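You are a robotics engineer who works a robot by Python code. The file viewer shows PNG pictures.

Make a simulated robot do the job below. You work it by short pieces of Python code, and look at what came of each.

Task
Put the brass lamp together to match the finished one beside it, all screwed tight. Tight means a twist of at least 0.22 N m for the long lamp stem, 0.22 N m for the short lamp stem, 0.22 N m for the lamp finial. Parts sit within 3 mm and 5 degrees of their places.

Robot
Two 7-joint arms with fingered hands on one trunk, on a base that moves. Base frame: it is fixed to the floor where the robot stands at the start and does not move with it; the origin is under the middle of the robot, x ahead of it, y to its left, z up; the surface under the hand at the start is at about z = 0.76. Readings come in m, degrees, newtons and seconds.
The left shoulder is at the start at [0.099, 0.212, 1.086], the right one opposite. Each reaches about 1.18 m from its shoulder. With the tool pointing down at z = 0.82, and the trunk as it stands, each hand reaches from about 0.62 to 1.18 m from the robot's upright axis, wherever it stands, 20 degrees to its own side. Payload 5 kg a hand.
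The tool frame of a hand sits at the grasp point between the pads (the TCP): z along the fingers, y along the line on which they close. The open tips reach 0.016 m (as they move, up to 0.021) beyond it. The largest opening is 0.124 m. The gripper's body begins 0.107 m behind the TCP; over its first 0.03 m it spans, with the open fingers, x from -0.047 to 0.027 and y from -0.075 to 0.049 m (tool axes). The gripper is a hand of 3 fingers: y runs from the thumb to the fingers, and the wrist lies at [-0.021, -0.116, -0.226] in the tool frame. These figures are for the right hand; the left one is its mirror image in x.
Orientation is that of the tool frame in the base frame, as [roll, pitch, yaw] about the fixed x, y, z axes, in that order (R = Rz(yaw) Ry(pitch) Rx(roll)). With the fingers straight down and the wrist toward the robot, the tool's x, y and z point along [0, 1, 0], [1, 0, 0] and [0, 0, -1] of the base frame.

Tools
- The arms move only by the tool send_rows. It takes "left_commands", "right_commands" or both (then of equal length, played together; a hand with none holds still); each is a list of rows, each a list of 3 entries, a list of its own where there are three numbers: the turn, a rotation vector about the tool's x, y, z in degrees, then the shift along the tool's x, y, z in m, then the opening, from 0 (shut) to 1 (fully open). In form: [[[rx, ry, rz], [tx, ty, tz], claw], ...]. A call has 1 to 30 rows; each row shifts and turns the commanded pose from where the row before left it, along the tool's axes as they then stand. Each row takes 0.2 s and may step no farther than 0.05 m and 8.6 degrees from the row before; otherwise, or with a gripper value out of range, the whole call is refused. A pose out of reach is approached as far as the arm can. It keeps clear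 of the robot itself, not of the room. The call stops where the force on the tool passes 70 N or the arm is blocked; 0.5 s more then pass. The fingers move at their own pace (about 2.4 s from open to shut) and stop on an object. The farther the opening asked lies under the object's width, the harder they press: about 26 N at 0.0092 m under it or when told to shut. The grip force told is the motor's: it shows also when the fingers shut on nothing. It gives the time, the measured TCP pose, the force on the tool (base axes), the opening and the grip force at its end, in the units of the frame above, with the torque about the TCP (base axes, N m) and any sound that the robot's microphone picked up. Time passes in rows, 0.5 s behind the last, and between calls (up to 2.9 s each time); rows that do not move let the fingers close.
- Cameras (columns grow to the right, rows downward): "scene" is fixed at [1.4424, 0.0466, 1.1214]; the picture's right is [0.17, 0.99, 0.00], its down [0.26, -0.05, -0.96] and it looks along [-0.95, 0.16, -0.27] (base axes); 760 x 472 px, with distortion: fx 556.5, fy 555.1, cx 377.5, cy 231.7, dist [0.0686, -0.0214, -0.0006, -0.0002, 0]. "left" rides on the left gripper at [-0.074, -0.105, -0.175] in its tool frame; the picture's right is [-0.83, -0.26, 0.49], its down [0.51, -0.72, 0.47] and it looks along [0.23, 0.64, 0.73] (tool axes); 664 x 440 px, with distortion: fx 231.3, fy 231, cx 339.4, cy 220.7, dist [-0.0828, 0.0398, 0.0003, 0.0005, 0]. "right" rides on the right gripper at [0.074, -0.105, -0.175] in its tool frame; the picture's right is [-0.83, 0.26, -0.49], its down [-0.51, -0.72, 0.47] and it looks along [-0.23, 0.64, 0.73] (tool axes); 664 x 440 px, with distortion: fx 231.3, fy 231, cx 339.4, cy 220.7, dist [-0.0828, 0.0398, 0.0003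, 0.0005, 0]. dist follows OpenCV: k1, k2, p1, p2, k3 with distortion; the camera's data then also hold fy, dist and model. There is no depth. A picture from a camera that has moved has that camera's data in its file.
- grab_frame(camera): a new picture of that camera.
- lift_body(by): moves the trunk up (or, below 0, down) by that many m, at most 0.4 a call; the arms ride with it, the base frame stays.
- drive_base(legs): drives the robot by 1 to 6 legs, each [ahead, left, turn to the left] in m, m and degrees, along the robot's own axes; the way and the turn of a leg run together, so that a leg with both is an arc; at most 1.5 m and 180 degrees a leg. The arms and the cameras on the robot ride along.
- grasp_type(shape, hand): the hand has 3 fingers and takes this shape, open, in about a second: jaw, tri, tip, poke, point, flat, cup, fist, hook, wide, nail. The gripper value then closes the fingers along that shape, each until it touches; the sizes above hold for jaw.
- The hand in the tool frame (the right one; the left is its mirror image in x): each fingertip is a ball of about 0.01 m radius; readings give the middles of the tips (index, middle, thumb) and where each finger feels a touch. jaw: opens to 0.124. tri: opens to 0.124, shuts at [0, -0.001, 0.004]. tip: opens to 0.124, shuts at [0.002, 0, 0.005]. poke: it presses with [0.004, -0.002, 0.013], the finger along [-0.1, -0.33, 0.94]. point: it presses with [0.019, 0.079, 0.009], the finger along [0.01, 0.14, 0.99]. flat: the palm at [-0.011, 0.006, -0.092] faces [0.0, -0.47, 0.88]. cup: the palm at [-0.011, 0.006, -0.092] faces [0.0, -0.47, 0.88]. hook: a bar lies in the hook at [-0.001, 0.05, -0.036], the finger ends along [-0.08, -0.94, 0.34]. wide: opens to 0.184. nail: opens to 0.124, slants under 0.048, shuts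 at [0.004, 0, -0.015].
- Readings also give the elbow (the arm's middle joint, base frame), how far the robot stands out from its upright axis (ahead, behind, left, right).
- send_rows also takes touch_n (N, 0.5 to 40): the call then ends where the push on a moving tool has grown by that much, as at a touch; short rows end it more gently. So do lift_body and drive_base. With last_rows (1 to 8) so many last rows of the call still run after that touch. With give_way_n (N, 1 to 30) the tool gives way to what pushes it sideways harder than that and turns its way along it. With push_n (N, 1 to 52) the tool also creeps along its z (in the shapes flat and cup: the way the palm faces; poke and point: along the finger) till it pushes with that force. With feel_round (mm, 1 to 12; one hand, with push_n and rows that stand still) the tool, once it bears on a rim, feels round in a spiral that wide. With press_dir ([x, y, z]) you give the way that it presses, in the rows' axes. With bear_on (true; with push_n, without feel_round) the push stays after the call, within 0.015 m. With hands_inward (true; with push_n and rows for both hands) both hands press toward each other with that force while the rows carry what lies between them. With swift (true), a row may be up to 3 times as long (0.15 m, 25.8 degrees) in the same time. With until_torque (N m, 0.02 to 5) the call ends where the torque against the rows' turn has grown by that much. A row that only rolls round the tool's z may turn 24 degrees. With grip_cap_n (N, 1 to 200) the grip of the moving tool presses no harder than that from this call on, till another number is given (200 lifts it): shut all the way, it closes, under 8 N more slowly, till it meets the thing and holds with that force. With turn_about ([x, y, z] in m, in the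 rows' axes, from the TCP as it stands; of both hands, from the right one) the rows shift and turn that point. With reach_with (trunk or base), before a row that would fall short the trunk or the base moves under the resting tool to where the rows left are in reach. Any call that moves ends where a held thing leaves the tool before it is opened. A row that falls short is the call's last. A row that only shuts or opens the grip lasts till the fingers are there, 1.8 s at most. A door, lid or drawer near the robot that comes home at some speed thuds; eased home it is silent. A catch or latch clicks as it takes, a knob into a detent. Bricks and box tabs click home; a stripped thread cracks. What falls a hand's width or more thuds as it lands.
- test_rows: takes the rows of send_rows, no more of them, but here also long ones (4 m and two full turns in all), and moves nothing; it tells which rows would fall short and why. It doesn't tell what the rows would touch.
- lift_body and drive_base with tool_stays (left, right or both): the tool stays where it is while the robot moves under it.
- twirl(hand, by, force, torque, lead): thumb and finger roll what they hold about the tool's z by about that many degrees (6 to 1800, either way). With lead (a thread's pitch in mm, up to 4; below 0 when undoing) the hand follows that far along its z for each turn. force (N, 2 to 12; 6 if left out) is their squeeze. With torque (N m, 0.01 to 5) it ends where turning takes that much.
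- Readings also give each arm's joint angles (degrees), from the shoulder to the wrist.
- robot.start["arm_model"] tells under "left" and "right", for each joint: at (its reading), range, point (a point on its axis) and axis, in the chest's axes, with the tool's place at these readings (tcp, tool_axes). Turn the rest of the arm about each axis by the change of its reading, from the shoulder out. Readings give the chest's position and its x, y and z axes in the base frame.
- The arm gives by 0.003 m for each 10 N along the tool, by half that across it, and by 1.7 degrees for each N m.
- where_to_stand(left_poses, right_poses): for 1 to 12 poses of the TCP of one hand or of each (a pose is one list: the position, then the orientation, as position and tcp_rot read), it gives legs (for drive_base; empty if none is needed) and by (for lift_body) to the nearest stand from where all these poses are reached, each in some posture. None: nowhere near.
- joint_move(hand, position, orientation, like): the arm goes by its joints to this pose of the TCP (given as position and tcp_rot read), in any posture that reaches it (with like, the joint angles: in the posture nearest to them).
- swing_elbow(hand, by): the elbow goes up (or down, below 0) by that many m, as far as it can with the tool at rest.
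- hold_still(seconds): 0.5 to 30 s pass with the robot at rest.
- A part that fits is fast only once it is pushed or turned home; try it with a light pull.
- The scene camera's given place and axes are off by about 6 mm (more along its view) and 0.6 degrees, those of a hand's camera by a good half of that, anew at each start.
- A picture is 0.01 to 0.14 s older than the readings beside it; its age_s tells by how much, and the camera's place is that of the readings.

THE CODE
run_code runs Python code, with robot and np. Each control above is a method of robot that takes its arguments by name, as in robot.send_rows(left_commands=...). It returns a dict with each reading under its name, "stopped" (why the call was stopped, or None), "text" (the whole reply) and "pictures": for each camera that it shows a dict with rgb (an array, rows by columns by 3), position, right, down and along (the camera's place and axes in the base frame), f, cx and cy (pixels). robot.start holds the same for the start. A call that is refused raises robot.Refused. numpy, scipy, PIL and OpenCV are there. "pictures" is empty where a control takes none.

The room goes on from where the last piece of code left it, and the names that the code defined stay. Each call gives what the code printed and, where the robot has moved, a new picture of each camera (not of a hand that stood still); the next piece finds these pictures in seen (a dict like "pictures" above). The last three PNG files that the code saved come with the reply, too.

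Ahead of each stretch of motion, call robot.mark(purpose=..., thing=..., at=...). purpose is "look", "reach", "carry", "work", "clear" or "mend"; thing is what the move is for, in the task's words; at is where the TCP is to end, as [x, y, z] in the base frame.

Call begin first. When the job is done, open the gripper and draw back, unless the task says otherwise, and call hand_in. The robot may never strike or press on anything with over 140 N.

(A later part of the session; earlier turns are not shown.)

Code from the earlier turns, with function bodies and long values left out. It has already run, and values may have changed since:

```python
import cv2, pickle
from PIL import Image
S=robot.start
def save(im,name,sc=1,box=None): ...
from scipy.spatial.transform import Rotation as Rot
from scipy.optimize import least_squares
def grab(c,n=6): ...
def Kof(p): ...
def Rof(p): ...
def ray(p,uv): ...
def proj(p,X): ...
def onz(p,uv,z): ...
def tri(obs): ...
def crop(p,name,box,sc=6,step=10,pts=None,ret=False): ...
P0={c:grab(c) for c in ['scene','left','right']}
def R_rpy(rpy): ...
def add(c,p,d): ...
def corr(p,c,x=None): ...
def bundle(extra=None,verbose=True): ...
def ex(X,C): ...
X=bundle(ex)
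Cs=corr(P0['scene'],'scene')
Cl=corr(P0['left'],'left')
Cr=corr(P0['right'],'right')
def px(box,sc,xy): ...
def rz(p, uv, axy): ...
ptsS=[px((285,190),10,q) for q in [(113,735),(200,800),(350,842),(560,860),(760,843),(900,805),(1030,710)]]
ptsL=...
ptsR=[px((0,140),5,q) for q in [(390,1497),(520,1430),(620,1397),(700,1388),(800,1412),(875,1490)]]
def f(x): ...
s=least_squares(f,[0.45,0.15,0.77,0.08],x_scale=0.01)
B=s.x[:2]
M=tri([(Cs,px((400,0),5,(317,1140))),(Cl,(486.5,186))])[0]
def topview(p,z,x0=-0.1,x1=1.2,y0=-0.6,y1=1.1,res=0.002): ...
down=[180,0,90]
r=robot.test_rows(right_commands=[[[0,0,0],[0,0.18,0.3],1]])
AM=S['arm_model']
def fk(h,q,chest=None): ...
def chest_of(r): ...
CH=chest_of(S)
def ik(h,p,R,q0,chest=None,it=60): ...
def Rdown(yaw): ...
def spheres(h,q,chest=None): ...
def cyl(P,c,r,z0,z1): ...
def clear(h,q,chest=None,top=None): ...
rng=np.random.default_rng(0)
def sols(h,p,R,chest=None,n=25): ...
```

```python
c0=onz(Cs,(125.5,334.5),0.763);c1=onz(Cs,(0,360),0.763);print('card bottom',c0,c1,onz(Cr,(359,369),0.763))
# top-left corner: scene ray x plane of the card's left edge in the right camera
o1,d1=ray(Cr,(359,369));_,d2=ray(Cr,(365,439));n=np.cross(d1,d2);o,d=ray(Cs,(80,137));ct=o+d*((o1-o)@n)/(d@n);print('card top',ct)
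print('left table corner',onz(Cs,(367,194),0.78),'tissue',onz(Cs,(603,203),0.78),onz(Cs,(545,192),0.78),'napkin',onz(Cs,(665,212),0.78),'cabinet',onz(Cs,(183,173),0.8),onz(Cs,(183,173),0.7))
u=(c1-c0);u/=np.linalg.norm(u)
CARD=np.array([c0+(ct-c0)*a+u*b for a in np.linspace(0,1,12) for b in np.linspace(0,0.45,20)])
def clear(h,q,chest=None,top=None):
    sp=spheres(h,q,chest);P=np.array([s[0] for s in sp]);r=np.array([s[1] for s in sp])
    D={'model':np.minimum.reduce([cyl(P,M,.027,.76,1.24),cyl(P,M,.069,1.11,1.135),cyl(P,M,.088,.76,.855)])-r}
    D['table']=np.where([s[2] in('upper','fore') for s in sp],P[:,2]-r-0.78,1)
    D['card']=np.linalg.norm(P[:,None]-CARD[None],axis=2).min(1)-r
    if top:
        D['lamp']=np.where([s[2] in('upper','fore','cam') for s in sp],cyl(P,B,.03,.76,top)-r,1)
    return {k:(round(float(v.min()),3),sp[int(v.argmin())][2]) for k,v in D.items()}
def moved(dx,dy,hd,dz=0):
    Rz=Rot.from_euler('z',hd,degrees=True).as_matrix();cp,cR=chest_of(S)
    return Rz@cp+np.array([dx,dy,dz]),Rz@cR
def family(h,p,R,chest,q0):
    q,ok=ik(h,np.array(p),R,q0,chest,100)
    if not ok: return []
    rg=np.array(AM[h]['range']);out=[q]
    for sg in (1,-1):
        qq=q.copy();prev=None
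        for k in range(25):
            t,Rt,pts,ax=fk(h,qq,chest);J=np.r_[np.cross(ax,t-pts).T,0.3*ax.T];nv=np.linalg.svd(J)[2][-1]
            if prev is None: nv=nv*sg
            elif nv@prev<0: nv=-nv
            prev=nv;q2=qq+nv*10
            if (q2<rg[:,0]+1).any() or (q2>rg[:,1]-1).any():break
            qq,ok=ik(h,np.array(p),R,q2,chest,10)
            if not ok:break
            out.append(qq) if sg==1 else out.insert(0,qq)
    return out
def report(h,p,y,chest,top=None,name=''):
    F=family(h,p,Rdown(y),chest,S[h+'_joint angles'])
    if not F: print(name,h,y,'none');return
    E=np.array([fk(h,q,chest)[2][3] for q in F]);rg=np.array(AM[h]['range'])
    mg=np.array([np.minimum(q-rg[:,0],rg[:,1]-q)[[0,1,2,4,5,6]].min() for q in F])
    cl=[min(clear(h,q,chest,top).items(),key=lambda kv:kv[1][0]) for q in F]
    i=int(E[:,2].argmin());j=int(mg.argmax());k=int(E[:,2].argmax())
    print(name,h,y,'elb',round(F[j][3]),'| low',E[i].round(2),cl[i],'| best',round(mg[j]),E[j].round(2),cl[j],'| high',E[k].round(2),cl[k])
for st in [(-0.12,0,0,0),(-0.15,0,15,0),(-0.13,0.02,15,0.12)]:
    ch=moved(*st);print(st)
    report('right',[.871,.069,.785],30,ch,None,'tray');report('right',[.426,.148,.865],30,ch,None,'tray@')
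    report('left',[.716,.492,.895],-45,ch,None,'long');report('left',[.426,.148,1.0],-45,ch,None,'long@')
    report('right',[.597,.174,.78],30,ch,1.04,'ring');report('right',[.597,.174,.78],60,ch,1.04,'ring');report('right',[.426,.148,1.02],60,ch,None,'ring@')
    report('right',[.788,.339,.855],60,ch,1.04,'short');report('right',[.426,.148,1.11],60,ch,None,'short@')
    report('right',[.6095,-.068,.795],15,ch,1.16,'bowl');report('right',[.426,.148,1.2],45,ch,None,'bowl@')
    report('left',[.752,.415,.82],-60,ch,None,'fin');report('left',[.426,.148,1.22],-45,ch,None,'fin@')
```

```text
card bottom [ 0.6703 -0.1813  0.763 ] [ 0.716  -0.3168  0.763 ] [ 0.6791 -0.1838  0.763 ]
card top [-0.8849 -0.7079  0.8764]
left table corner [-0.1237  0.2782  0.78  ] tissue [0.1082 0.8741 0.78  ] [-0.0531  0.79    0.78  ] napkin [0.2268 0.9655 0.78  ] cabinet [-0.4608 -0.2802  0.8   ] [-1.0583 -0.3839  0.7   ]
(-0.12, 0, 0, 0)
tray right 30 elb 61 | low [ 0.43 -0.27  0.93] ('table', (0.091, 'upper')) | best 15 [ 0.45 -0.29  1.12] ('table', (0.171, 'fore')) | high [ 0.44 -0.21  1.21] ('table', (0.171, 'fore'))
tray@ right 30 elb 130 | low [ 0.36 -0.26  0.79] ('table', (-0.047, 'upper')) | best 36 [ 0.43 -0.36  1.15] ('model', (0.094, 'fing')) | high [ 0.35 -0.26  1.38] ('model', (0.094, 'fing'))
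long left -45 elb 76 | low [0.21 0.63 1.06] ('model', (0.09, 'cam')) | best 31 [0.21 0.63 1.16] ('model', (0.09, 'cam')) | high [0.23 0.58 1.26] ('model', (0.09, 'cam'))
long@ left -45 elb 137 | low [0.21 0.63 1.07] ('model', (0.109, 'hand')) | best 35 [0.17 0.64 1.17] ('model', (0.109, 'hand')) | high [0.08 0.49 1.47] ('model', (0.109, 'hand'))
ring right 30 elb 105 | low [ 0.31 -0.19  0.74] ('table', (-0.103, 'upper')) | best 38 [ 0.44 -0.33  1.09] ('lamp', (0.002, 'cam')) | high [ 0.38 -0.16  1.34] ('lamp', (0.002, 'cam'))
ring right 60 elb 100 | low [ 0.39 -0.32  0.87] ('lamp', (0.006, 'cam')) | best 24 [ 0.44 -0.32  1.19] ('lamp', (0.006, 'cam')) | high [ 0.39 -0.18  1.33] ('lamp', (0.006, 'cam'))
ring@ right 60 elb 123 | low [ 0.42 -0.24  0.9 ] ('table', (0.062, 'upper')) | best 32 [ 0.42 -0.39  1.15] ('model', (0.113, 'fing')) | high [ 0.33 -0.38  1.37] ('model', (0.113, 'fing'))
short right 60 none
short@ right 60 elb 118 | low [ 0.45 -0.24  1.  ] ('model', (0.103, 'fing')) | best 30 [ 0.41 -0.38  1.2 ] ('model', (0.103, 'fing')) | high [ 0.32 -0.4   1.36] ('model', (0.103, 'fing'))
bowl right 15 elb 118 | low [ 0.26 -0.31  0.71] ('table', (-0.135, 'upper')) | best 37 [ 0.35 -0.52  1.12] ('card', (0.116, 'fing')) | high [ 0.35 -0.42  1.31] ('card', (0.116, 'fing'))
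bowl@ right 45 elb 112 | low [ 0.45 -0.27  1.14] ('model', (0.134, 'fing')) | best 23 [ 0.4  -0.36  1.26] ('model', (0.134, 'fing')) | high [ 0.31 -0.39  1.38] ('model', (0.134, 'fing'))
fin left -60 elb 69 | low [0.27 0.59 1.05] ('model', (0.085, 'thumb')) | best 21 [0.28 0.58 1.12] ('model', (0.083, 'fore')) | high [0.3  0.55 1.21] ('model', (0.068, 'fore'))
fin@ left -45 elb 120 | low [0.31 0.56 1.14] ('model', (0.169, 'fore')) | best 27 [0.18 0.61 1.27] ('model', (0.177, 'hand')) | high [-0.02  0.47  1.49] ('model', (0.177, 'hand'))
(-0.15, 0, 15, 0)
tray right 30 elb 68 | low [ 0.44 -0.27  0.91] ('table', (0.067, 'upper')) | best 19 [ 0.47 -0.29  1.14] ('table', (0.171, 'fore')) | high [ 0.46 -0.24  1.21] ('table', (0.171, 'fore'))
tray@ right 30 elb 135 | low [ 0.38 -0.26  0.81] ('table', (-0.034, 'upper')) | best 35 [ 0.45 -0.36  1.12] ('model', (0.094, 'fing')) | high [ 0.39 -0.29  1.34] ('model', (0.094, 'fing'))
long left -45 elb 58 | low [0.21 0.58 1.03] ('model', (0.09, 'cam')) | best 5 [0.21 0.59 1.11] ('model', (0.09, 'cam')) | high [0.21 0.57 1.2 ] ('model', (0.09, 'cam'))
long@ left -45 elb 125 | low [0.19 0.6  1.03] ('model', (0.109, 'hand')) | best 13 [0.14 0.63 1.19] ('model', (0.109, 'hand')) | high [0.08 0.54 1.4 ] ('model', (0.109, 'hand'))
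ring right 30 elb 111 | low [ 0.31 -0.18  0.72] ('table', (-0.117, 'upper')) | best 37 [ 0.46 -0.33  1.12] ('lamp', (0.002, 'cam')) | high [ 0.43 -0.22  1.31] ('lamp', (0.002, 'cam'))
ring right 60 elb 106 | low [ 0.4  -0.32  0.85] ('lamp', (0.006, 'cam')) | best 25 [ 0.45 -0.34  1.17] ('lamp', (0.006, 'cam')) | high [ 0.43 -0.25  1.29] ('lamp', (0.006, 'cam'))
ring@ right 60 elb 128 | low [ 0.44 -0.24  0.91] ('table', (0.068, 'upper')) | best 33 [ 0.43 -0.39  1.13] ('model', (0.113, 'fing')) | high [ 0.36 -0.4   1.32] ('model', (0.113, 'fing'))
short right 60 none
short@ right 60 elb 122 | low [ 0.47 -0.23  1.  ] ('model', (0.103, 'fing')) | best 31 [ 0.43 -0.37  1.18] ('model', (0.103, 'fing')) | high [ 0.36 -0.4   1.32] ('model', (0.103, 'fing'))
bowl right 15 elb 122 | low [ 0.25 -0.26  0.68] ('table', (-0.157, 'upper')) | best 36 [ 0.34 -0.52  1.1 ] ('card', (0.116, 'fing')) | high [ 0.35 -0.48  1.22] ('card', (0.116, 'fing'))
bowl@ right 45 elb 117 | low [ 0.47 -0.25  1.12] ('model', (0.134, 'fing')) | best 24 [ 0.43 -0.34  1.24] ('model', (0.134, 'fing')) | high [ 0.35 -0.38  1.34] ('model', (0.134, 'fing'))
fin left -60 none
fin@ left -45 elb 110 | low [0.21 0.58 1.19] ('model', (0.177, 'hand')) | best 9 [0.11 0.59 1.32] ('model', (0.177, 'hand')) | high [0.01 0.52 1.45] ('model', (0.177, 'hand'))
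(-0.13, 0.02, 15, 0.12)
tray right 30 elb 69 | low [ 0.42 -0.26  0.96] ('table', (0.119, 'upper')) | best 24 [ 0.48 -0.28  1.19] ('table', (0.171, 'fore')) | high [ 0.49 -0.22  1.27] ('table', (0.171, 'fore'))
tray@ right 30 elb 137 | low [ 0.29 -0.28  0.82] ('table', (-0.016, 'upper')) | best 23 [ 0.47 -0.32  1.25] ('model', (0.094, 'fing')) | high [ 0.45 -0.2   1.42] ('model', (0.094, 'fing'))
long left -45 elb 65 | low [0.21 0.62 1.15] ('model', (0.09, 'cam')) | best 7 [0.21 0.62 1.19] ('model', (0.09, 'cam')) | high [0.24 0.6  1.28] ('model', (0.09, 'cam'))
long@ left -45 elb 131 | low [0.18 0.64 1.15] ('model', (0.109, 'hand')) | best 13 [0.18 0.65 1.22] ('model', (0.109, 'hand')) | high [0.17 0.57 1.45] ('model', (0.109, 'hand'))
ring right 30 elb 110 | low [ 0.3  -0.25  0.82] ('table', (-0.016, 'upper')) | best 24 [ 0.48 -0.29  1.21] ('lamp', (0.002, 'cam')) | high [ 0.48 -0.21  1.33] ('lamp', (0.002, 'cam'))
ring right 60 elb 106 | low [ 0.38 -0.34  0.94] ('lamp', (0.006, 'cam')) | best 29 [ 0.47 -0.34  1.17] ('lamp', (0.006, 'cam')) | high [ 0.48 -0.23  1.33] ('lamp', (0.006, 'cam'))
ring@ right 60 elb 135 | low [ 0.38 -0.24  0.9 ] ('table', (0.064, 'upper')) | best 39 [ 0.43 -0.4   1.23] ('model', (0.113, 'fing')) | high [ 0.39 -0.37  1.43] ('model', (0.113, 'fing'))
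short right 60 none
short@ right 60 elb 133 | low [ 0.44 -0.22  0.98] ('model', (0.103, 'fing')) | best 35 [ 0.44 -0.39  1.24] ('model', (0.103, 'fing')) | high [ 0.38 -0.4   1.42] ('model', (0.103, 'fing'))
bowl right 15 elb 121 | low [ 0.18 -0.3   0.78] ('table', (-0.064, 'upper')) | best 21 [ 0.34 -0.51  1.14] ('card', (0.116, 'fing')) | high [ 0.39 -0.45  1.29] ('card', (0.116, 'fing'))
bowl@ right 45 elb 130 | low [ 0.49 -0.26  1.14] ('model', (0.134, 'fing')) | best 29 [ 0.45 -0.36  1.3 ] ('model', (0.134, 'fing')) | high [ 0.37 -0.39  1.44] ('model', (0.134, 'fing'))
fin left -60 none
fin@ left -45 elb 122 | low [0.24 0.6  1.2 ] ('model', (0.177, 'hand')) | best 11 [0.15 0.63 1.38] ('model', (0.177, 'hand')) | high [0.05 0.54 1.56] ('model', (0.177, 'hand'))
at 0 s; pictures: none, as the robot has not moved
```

```python
crop(P0['scene'],'a.png',(0,125,140,365),5)
crop(P0['right'],'b.png',(350,335,600,440),5)
ct=np.array([0.58,-0.22,1.04])
CARD=np.array([c0+(ct-c0)*a+u*b for a in np.linspace(0,1,12) for b in np.linspace(0,0.45,20)])
def report(h,p,y,chest,top=None,name=''):
    F=family(h,p,Rdown(y),chest,S[h+'_joint angles'])
    if not F: print(name,h,y,'none',ik(h,np.array(p),Rdown(y),S[h+'_joint angles'],chest,100)[0].round());return
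    E=np.array([fk(h,q,chest)[2][3] for q in F]);rg=np.array(AM[h]['range'])
    mg=np.array([np.minimum(q-rg[:,0],rg[:,1]-q)[[0,1,2,4,5,6]].min() for q in F])
    cl=[min(clear(h,q,chest,top).items(),key=lambda kv:kv[1][0]) for q in F]
    i=int(E[:,2].argmin());j=int(mg.argmax());k=int(E[:,2].argmax())
    sh=lambda c:'%s/%s %.3f'%(c[0],c[1][1],c[1][0])
    print(name,h,y,'| low',E[i].round(2),sh(cl[i]),'| best',F[j].round(),E[j].round(2),sh(cl[j]),'| high',E[k].round(2),sh(cl[k]))
for st in [(-0.08,0,0,0),(-0.12,0,10,0),(-0.15,0,25,0)]:
    ch=moved(*st);print(st)
    for y in (45,60,75): report('right',[.788,.339,.855],y,ch,1.04,'short')
    for y in (-60,-90): report('left',[.788,.339,.855],y,ch,1.04,'short')
    for y in (-45,-60,-75):report('left',[.752,.415,.82],y,ch,None,'fin')
    report('right',[.871,.069,.785],30,ch,None,'tray')
```

```text
(-0.08, 0, 0, 0)
short right 45 | low [ 0.46 -0.09  0.95] model/cam 0.035 | best [ 133.   -6. -103.   59.  -92.   47. -156.] [ 0.49 -0.13  1.13] model/cam 0.035 | high [ 0.44 -0.06  1.25] model/cam 0.035
short right 60 none [ 117.    1.  -72.   59. -115.   62. -171.]
short right 75 none [ 145.    9. -119.   69.  -77.   32. -171.]
short left -60 | low [0.33 0.58 1.04] model/fore 0.039 | best [-42. 126.  71.  77. 127. -55. -49.] [0.33 0.58 1.14] model/fore 0.031 | high [0.35 0.52 1.25] model/fore 0.013
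short left -90 | low [0.37 0.53 1.03] model/fore 0.041 | best [-49. 134.  79.  62. 133. -78. -81.] [0.37 0.53 1.11] model/fore 0.030 | high [0.39 0.5  1.2 ] model/fore 0.013
fin left -45 | low [0.26 0.63 1.05] model/cam 0.059 | best [-37. 118.  61.  84. 121. -45. -37.] [0.27 0.62 1.14] model/cam 0.059 | high [0.3  0.56 1.26] model/fore 0.058
fin left -60 | low [0.28 0.61 1.04] model/thumb 0.085 | best [-36. 122.  58.  78. 136. -52. -60.] [0.29 0.6  1.15] model/thumb 0.085 | high [0.31 0.57 1.22] model/fore 0.075
fin left -75 | low [0.3  0.6  1.05] model/fing 0.077 | best [-44. 124.  67.  71. 136. -65. -74.] [0.31 0.59 1.13] model/fing 0.077 | high [0.33 0.55 1.21] model/fore 0.073
tray right 30 | low [ 0.45 -0.26  0.87] card/fore -0.001 | best [ 137.   15. -119.   71.  -91.   36. -147.] [ 0.49 -0.3   1.15] card/fore 0.009 | high [ 0.47 -0.22  1.24] card/fore 0.079
(-0.12, 0, 10, 0)
short right 45 | low [ 0.46 -0.09  0.94] model/cam 0.035 | best [ 136.    6. -109.   61.  -87.   44. -156.] [ 0.49 -0.13  1.15] model/cam 0.035 | high [ 0.45 -0.06  1.25] model/cam 0.035
short right 60 none [ 144.   11. -125.   59.  -66.   33. -171.]
short right 75 none [ 152.   23. -128.   72.  -74.   28. -171.]
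short left -60 none [-54. 146.  90.  59. 118. -64. -51.]
short left -90 none [-49. 146.  80.  45. 132. -77. -81.]
fin left -45 | low [0.25 0.59 1.04] model/cam 0.059 | best [-54. 136.  85.  69. 114. -54. -38.] [0.25 0.59 1.08] model/cam 0.059 | high [0.28 0.55 1.21] model/fore 0.057
fin left -60 | low [0.27 0.57 1.04] model/thumb 0.085 | best [-55. 139.  87.  61. 121. -64. -58.] [0.27 0.57 1.07] model/thumb 0.085 | high [0.29 0.54 1.18] model/fore 0.067
fin left -75 | low [0.3  0.54 1.02] model/fing 0.077 | best [-58. 144.  93.  52. 122. -76. -74.] [0.3  0.54 1.06] model/fing 0.077 | high [0.31 0.53 1.13] model/fore 0.071
tray right 30 | low [ 0.44 -0.26  0.88] card/fore 0.001 | best [ 136.   27. -119.   71.  -92.   37. -149.] [ 0.48 -0.3   1.15] card/fore 0.004 | high [ 0.47 -0.24  1.22] card/fore 0.064
(-0.15, 0, 25, 0)
short right 45 | low [ 0.47 -0.08  0.91] model/cam 0.035 | best [ 140.   26. -116.   70.  -88.   42. -152.] [ 0.5  -0.13  1.18] model/cam 0.035 | high [ 0.47 -0.07  1.27] model/cam 0.035
short right 60 none [ 140.   31. -117.   68.  -78.   40. -171.]
short right 75 none [ 152.   46. -128.   78.  -82.   37. -171.]
short left -60 none [-65. 146. 114.  74.  89. -64. -29.]
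short left -90 none [-65. 146. 137.  53.  79. -83. -56.]
fin left -45 none [-29. 146.  36.  61. 145. -30. -36.]
fin left -60 none [-52. 146.  84.  54. 115. -56. -48.]
fin left -75 none [-65. 146. 125.  55.  89. -77. -54.]
tray right 30 | low [ 0.44 -0.26  0.87] card/fore 0.003 | best [ 137.   48. -119.   76.  -96.   39. -149.] [ 0.48 -0.31  1.14] card/fore -0.003 | high [ 0.48 -0.27  1.2 ] card/fore 0.042
at 0 s; pictures: a.png, b.png
```

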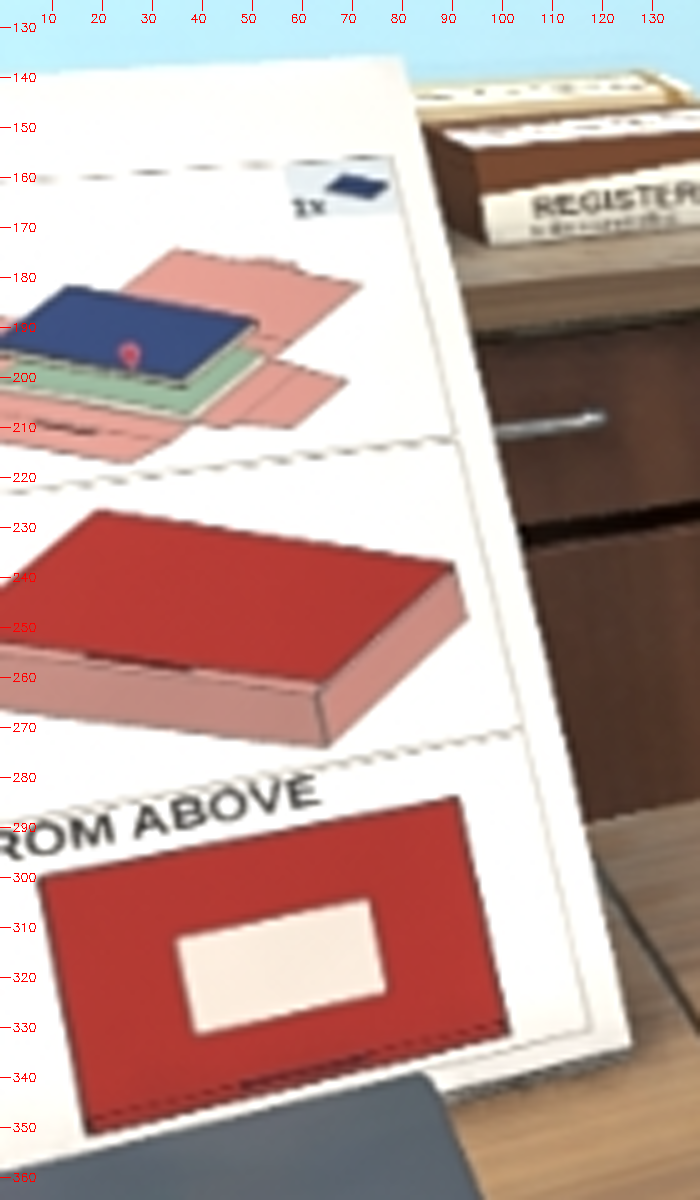

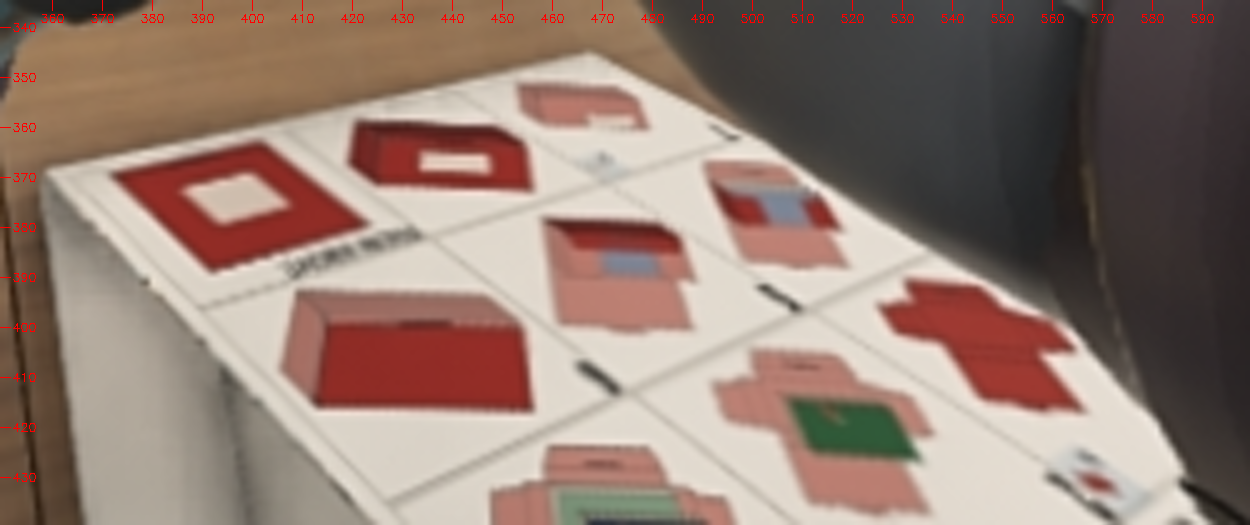

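```python
bs=(0,125);br=(350,335)
pairs=[((632,1046),(47,170)),((510,1033),(112,175)),((459,796),(214,272)),((38,877),(370,223)),((87,1136),(263,141)),((523,728),(203,308)),((458,439),(388,502)),((454,563),(314,407)),((98,510),(534,411))]
Q=np.array([tri([(Cs,px(bs,5,a)),(Cr,px(br,5,b))])[0] for a,b in pairs]);print(Q)
cm=Q.mean(0);n=np.linalg.svd(Q-cm)[2][-1];print(n)
def onpl(p,uv): o,d=ray(p,uv);return o+d*((cm-o)@n)/(d@n)
ct=onpl(Cs,px(bs,5,(402,56)));c0=onpl(Cs,px(bs,5,(632,1046)));c1=onpl(Cr,px(br,5,(590,52)));print(ct,c0,c1)
CARD=np.array([c0+(ct-c0)*a+(c1-c0)*b for a in np.linspace(0,1,14) for b in np.linspace(0,1,24)])
```

```text
[[ 0.6788 -0.1789  0.7684]
 [ 0.6852 -0.2068  0.7781]
 [ 0.6546 -0.2212  0.8365]
 [ 0.6953 -0.3061  0.8359]
 [ 0.7255 -0.2924  0.7775]
 [ 0.6397 -0.2071  0.8499]
 [ 0.5998 -0.2253  0.9246]
 [ 0.6188 -0.2247  0.8927]
 [ 0.639  -0.3021  0.9181]]
[-0.7815 -0.3651 -0.5059]
[ 0.5416 -0.2428  1.0264] [ 0.6787 -0.178   0.7679] [ 0.8581 -0.5612  0.7672]
at 0 s; pictures: none, as the robot has not moved
```

```python
crop(P0['scene'],'a.png',(170,130,450,290),5)
crop(P0['left'],'b.png',(180,220,520,440),4)
crop(P0['scene'],'c.png',(560,230,760,472),5)
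```

```text
at 0 s; pictures: a.png, b.png, c.png
```

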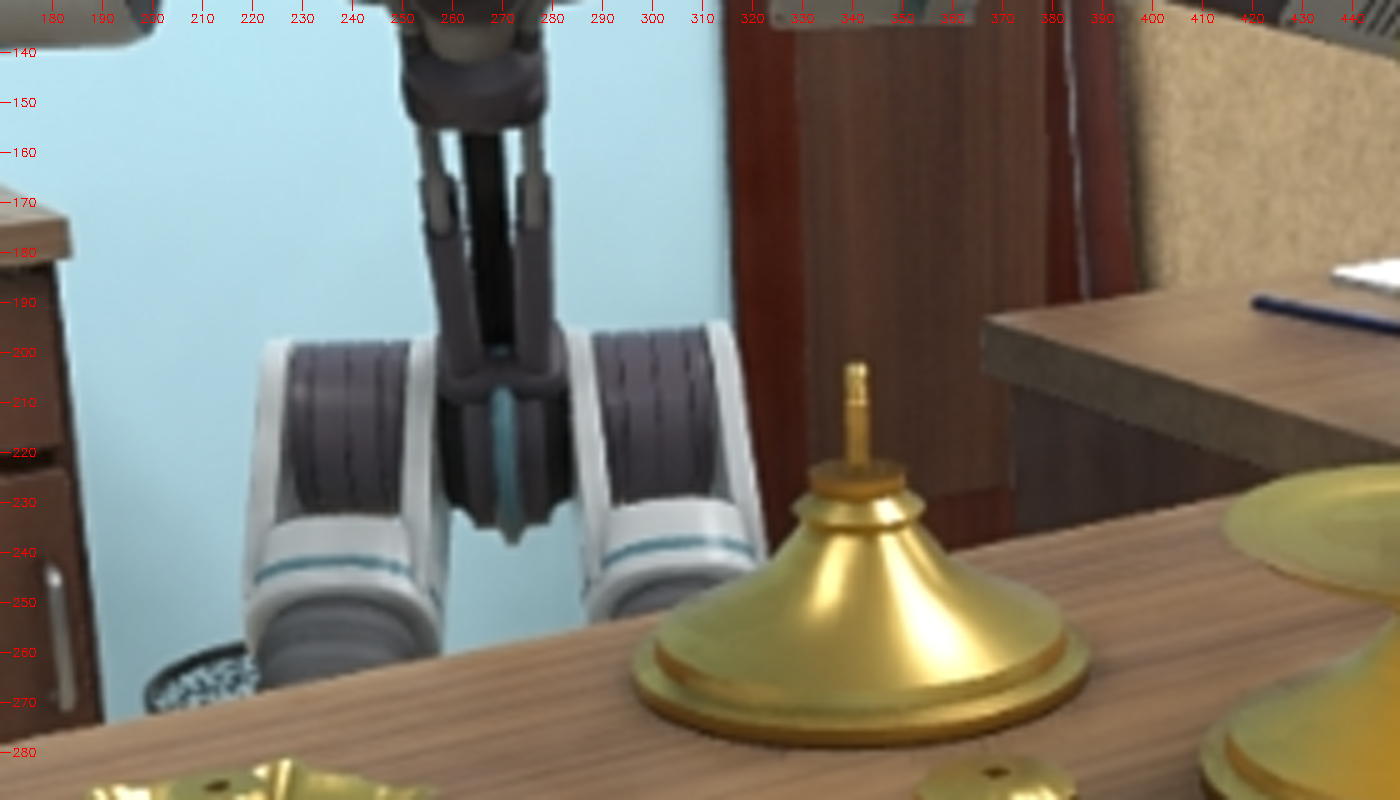

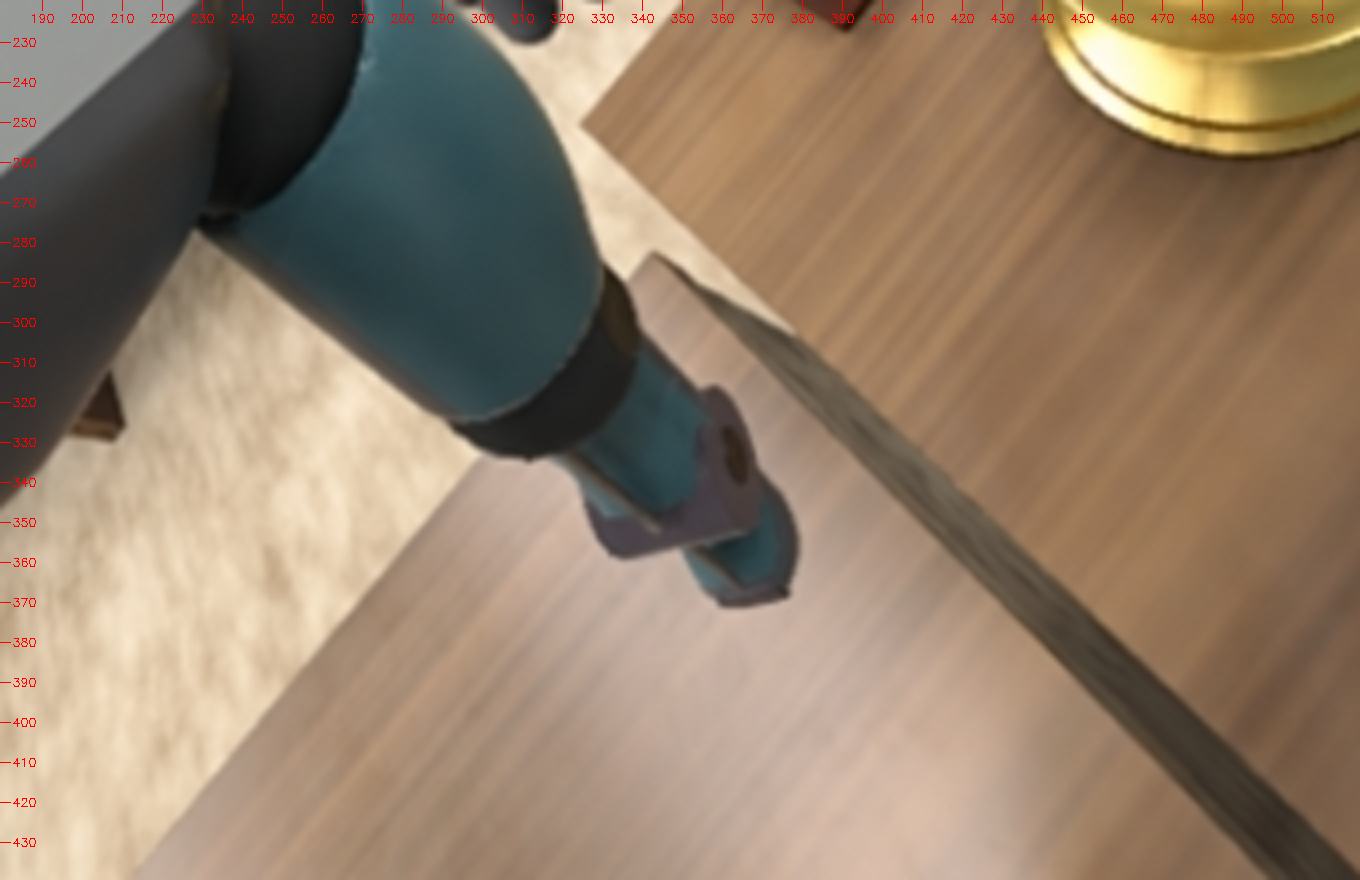

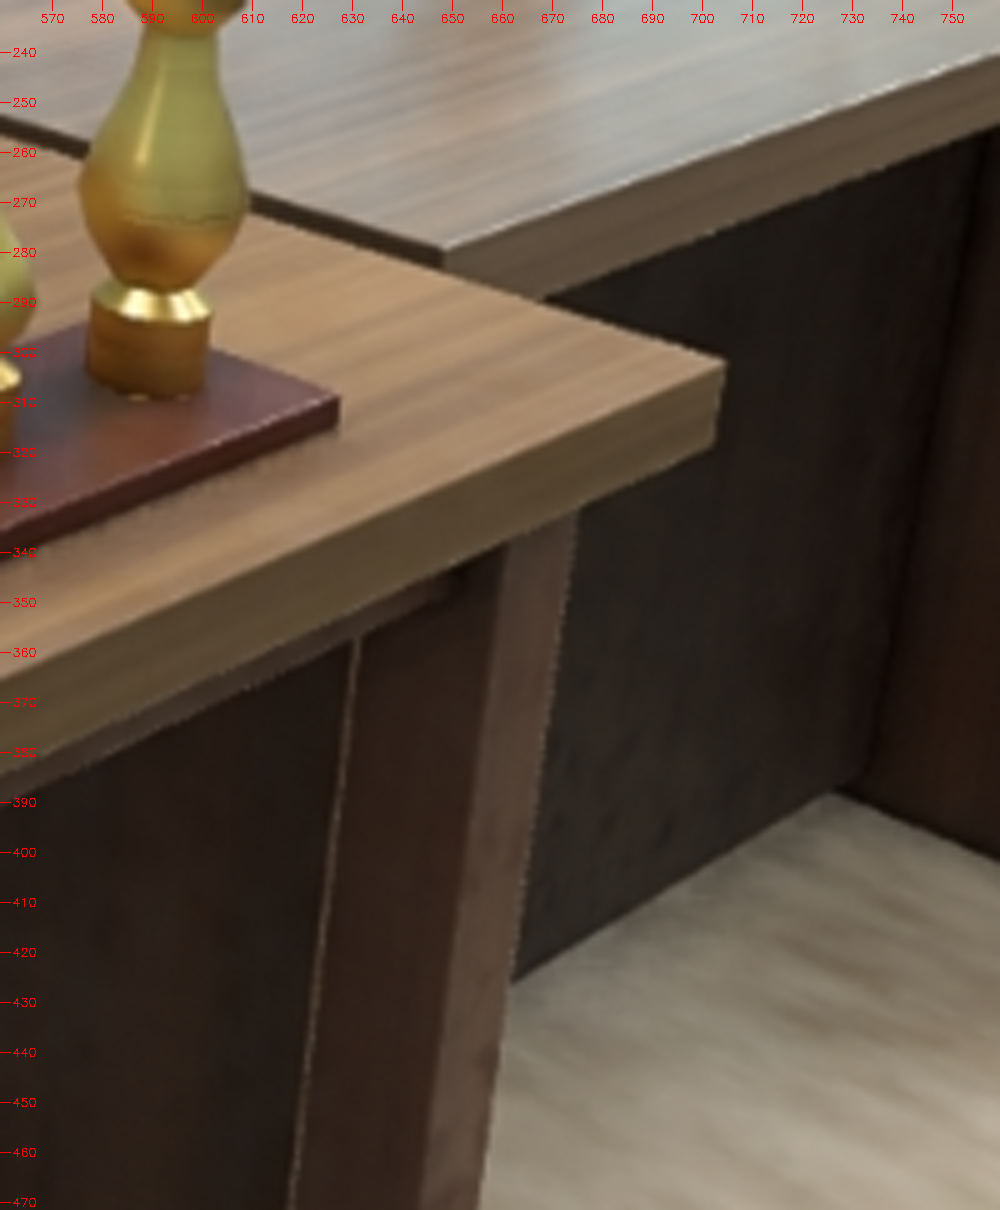

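```python
a=tri([(Cs,px((560,230),5,(443,250))),(Cl,px((180,220),4,(655,252)))]);b=tri([(Cs,px((560,230),5,(726,361))),(Cl,px((180,220),4,(580,125)))]);print(a,b)
z=a[0][2]
print('near corner',onz(Cs,px((170,130),5,(983,317)),z),'edge',onz(Cl,px((180,220),4,(1275,879)),z),'long edge',onz(Cs,px((170,130),5,(1330,270)),z),onz(Cs,px((560,230),5,(999,55)),z))
print('panel',onz(Cs,px((170,130),5,(1012,384)),z-0.036),'floor',onz(Cs,px((560,230),5,(512,982)),0),onz(Cs,px((560,230),5,(835,790)),0))
for z in (0.75,0.78,0.8,0.85):print(z,onz(Cs,px((170,130),5,(70,217)),z),onz(Cs,px((170,130),5,(70,258)),z-0.03))
```

```text
(array([0.6014, 0.6679, 0.7623]), [0.0012, 0.0012]) (array([0.7066, 0.6914, 0.7633]), [0.001, 0.001])
near corner [-0.2204  0.2899  0.7623] edge [0.2902 0.5199 0.7623] long edge [-0.3264  0.5382  0.7623] [0.4269 1.0402 0.7623]
panel [-0.1908  0.303   0.7263] floor [0.0142 1.2178 0.    ] [-0.1595  1.5932  0.    ]
0.75 [-0.7592 -0.3299  0.75  ] [-0.7513 -0.3316  0.72  ]
0.78 [-0.58   -0.2989  0.78  ] [-0.5862 -0.3029  0.75  ]
0.8 [-0.4605 -0.2783  0.8   ] [-0.4761 -0.2837  0.77  ]
0.85 [-0.1618 -0.2268  0.85  ] [-0.2009 -0.2358  0.82  ]
at 0 s; pictures: none, as the robot has not moved
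```

```python
LOG=[]
def show(r,h=None,full=False):
    global ST,CH
    ST=r;CH=chest_of(r);LOG.append({k:v for k,v in r.items() if k!='pictures'})
    if full: print(r['text']);return
    print('t',r['time_s'],'stopped',r['stopped'])
    for k in ([h] if h else ['left','right']):
        print(k,r[k+'_position'],r[k+'_tcp_rot'],'F',r[k+'_contact_force'],'T',r[k+'_wrist_torque'],'gap',r[k+'_finger_gap'],'grip',r[k+'_gripper_force'],'\n   q',r[k+'_joint angles'],'elbow',r[k+'_elbow'],clear(k,r[k+'_joint angles']))
    known=('stopped','text','pictures','time_s','trunk travel left (down, up)','robot x, y, heading','stands out','chest position','chest axes')
    suf=('_position','_tcp_rot','_contact_force','_wrist_torque','_finger_gap','_gripper_force','_shape','_fingertips','_joint angles','_elbow')
    for k,v in r.items():
        if k not in known and not k.endswith(suf): print('  *',k,':',v)
robot.mark(purpose='reach',thing='drip tray',at=[0.871,0.069,0.785])
r=robot.lift_body(by=0.2,tool_stays='both');show(r,full=True)
for h in ('left','right'):print(fk(h,r[h+'_joint angles'])[0],fk(h,r[h+'_joint angles'])[2][1],clear(h,r[h+'_joint angles']))
```

```text
time_s: 3.7
left_position: [0.4714, 0.5505, 1.047]
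left_tcp_rot: [-180.0, 0.1, 90.1]
left_contact_force: [0.7, 1.0, 0.8]
left_wrist_torque: [-0.02, 0.02, 0.02]
left_finger_gap: 0.1235
left_gripper_force: 0.0
left_shape: jaw
left_fingertips: [[-0.0091, 0.0704, 0.0046], [0.0158, 0.0716, 0.0055], [-0.0001, -0.0718, 0.0017]]
left_joint angles: [6.8, 50.5, 44.8, 128.3, 63.3, -92.7, 7.3]
left_elbow: [0.0039, 0.5975, 1.0035]
right_position: [0.6903, 0.0666, 1.0938]
right_tcp_rot: [179.9, 0.0, 90.0]
right_contact_force: [-0.1, 0.3, 0.4]
right_wrist_torque: [-0.01, 0.02, 0.01]
right_finger_gap: 0.1238
right_gripper_force: 0.1
right_shape: jaw
right_fingertips: [[0.0097, 0.0702, 0.004], [-0.016, 0.0717, 0.005], [0.0005, -0.0717, 0.0021]]
right_joint angles: [110.8, 26.1, -83.0, 111.8, -126.5, 92.4, -97.3]
right_elbow: [0.5085, -0.3879, 1.2699]
trunk travel left (down, up): [-0.475, 0.088]
robot x, y, heading: [0.0017, 0.0004, -0.2]
stands out: [0.786, 0.26, 0.685, 0.465]
chest position: [0.0419, 0.0003, 1.293]
chest axes: [[0.9206, 0.0, -0.3906], [0.0, 1.0, 0.0], [0.3906, 0.0, 0.9206]]
[0.4717 0.5517 1.0485] [0.0603 0.212  1.2852] {'model': (0.131, 'fing'), 'table': (0.165, 'upper'), 'card': (0.651, 'upper')}
[0.6906 0.0664 1.096 ] [ 0.0603 -0.2114  1.2852] {'model': (0.148, 'cam'), 'table': (0.433, 'upper'), 'card': (0.2, 'fore')}
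at 4 s; pictures: scene
```

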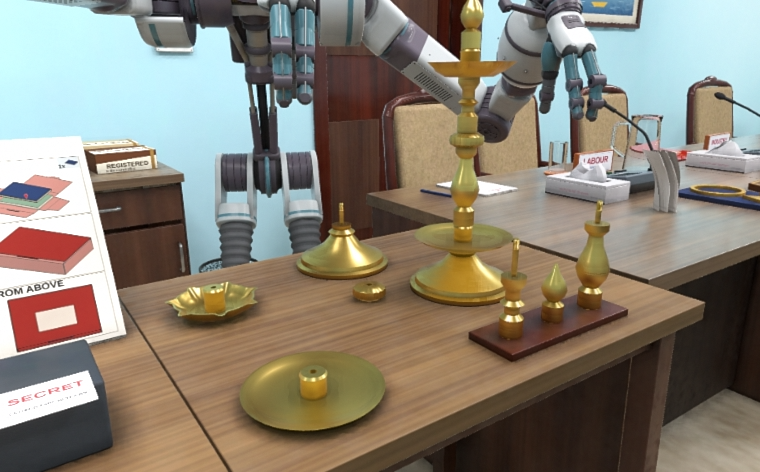

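```python
from scipy.spatial.transform import Slerp
from scipy.interpolate import PchipInterpolator
def pose(h,r=None):
    r=r or ST; return np.array(r[h+'_position']),R_rpy(r[h+'_tcp_rot'])
def yaw_of(R): return np.degrees(np.arctan2(R[1,1],R[0,1]))
def path(p0,R0,way,step=0.035,dang=6.5,ease=True,nmin=2):
    # way: list of (pos, R); smooth curve through them, eased at both ends
    Ps=np.array([p0]+[w[0] for w in way],float);Rs=Rot.from_matrix([R0]+[w[1] for w in way])
    L=[max(np.linalg.norm(Ps[i+1]-Ps[i])/step,np.degrees((Rs[i].inv()*Rs[i+1]).magnitude())/dang,1e-3) for i in range(len(way))]
    s=np.r_[0,np.cumsum(L)];f=PchipInterpolator(s,Ps) if len(way)>1 else (lambda t:Ps[0]+np.outer(t/s[-1],Ps[1]-Ps[0]));sl=Slerp(s,Rs)
    n=max(nmin,int(np.ceil(s[-1]))+(2 if ease else 0))
    w=np.ones(n)
    if ease and n>=4: w[0]=.45;w[-1]=.3;w[-2]=.7
    t=np.minimum(np.cumsum(w)/w.sum()*s[-1],s[-1])
    return list(zip(f(t),sl(t).as_matrix()))
def sim(h,poses,q=None,top=None,pr=True):
    q=np.array(ST[h+'_joint angles'] if q is None else q,float);worst={};rg=np.array(AM[h]['range']);mg=(999,0);bad=0
    for p,R in poses:
        q,ok=ik(h,p,R,q);bad+=not ok
        m=np.minimum(q-rg[:,0],rg[:,1]-q);mg=min(mg,(round(m.min()),int(m.argmin())+1))
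        for k,v in clear(h,q,None,top).items():
            if k not in worst or v[0]<worst[k][0]:worst[k]=v
    if pr:print(h,'bad',bad,'q',q.round(),'elbow',fk(h,q)[2][3].round(2),'margin',mg,worst)
    return q
def chain(h,segs):
    p,R=pose(h);q=None
    for name,way,top in segs:
        way=[(np.array(w[0],float),Rdown(w[1])) for w in way];print(name,end=': ')
        q=sim(h,path(p,R,way),q,top);p,R=way[-1]
b=list(B)
chain('right',[('tray',[([.871,.069,.84],20),([.871,.069,.786],20)],None),
 ('tray@',[([.86,.06,.85],20),([.62,.06,.94],35),(b+[.94],45),(b+[.865],45)],None),
 ('up',[(b+[.93],45),([.55,.03,.95],60)],None),
 ('ring',[([.597,.174,.85],75),([.597,.174,.78],75)],1.04),
 ('ring@',[([.597,.16,.85],75),([.56,.08,1.06],60),(b+[1.07],45),(b+[1.02],45)],None),
 ('short',[(b+[1.07],45),([.7,.14,1.05],50),([.8,.28,.93],50),([.788,.339,.858],50)],None),
 ('short@',[([.788,.339,.895],50),([.8,.24,.92],50),([.68,.1,1.1],50),(b+[1.14],45),(b+[1.11],45)],None),
 ('bowl',[(b+[1.2],45),([.6,-.03,1.15],15),([.6095,-.068,.85],0),([.6095,-.068,.795],0)],None),
 ('bowl@',[([.6095,-.068,.9],0),([.57,-.03,1.2],20),(b+[1.23],40),(b+[1.14],40)],None),
 ])
chain('left',[('long',[([.66,.54,1.0],-45),([.716,.492,.96],-60),([.716,.492,.9],-60)],None),
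 ('long@',[([.716,.492,.94],-60),([.6,.53,1.0],-60),([.42,.44,1.04],-65),([.39,.27,1.04],-70),(b+[1.04],-70),(b+[1.0],-70)],None),
 ('fin',[(b+[1.07],-70),([.39,.27,1.07],-70),([.42,.44,1.05],-65),([.62,.53,.98],-60),([.752,.415,.9],-60),([.752,.415,.826],-60)],None),
 ('fin@',[([.752,.415,.87],-60),([.62,.53,1.0],-60),([.42,.44,1.2],-60),([.4,.27,1.25],-60),(b+[1.25],-60),(b+[1.21],-60)],None)])
```

```text
tray: right bad 0 q [  93.   18.  -92.   71. -134.   48. -131.] elbow [ 0.5  -0.32  1.12] margin (25, 6) {'model': (0.145, 'cam'), 'table': (0.172, 'fore'), 'card': (0.014, 'fore')}
tray@: right bad 0 q [  91.   24. -100.  132. -152.   75. -111.] elbow [ 0.48 -0.38  1.11] margin (8, 4) {'model': (0.091, 'fing'), 'table': (0.188, 'fore'), 'card': (0.023, 'fore')}
up: right bad 0 q [ 105.   43.  -96.  126. -120.   51. -149.] elbow [ 0.43 -0.51  1.23] margin (9, 4) {'model': (0.098, 'fing'), 'table': (0.269, 'fore'), 'card': (0.072, 'fore')}
ring: right bad 0 q [  95.   22. -103.   99. -117.   38. -169.] elbow [ 0.49 -0.36  1.14] margin (3, 7) {'model': (0.011, 'fing'), 'table': (0.166, 'fore'), 'card': (0.016, 'fore'), 'lamp': (0.034, 'cam')}
ring@: right bad 0 q [ 112.   23.  -95.  138. -131.   76. -104.] elbow [ 0.52 -0.36  1.27] margin (3, 7) {'model': (0.013, 'fing'), 'table': (0.18, 'fore'), 'card': (0.023, 'fore')}
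short: right bad 0 q [ 100.   -4.  -97.   61. -112.   43. -157.] elbow [ 0.52 -0.14  1.18] margin (6, 4) {'model': (0.034, 'cam'), 'table': (0.244, 'fore'), 'card': (0.121, 'upper')}
short@: right bad 0 q [ 122.   23.  -90.  138. -117.   75. -105.] elbow [ 0.51 -0.36  1.36] margin (6, 4) {'model': (0.019, 'cam'), 'table': (0.262, 'fore'), 'card': (0.125, 'upper')}
bowl: right bad 0 q [  97.   41. -108.  120. -155.   73.  -83.] elbow [ 0.42 -0.5   1.17] margin (7, 4) {'model': (0.105, 'fing'), 'table': (0.181, 'fore'), 'card': (0.028, 'fore')}
bowl@: right bad 0 q [ 127.   22.  -89.  137. -113.   77.  -99.] elbow [ 0.5  -0.36  1.39] margin (7, 4) {'model': (0.108, 'fing'), 'table': (0.196, 'fore'), 'card': (0.033, 'fore')}
long: left bad 0 q [ 53.  52. -13.  81.  84. -84. -57.] elbow [0.24 0.58 1.04] margin (17, 4) {'model': (0.105, 'fing'), 'table': (0.17, 'upper'), 'card': (0.629, 'fing')}
long@: left bad 7 q [ 44.  55. -21. 143.  78. -81.  -8.] elbow [0.19 0.6  1.03] margin (1, 4) {'model': (0.053, 'fing'), 'table': (0.191, 'upper'), 'card': (0.336, 'fing')}
fin: left bad 6 q [ 54.  43. -17.  78.  77. -79. -56.] elbow [0.27 0.53 1.  ] margin (1, 4) {'model': (0.05, 'fing'), 'table': (0.157, 'upper'), 'card': (0.338, 'fing')}
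fin@: left bad 0 q [ 11. 120.  29. 143. 120. -39.  -0.] elbow [0.14 0.62 1.53] margin (1, 4) {'model': (0.043, 'fing'), 'table': (0.162, 'upper'), 'card': (0.397, 'fing')}
at 4 s; pictures: none, as the robot has not moved
```

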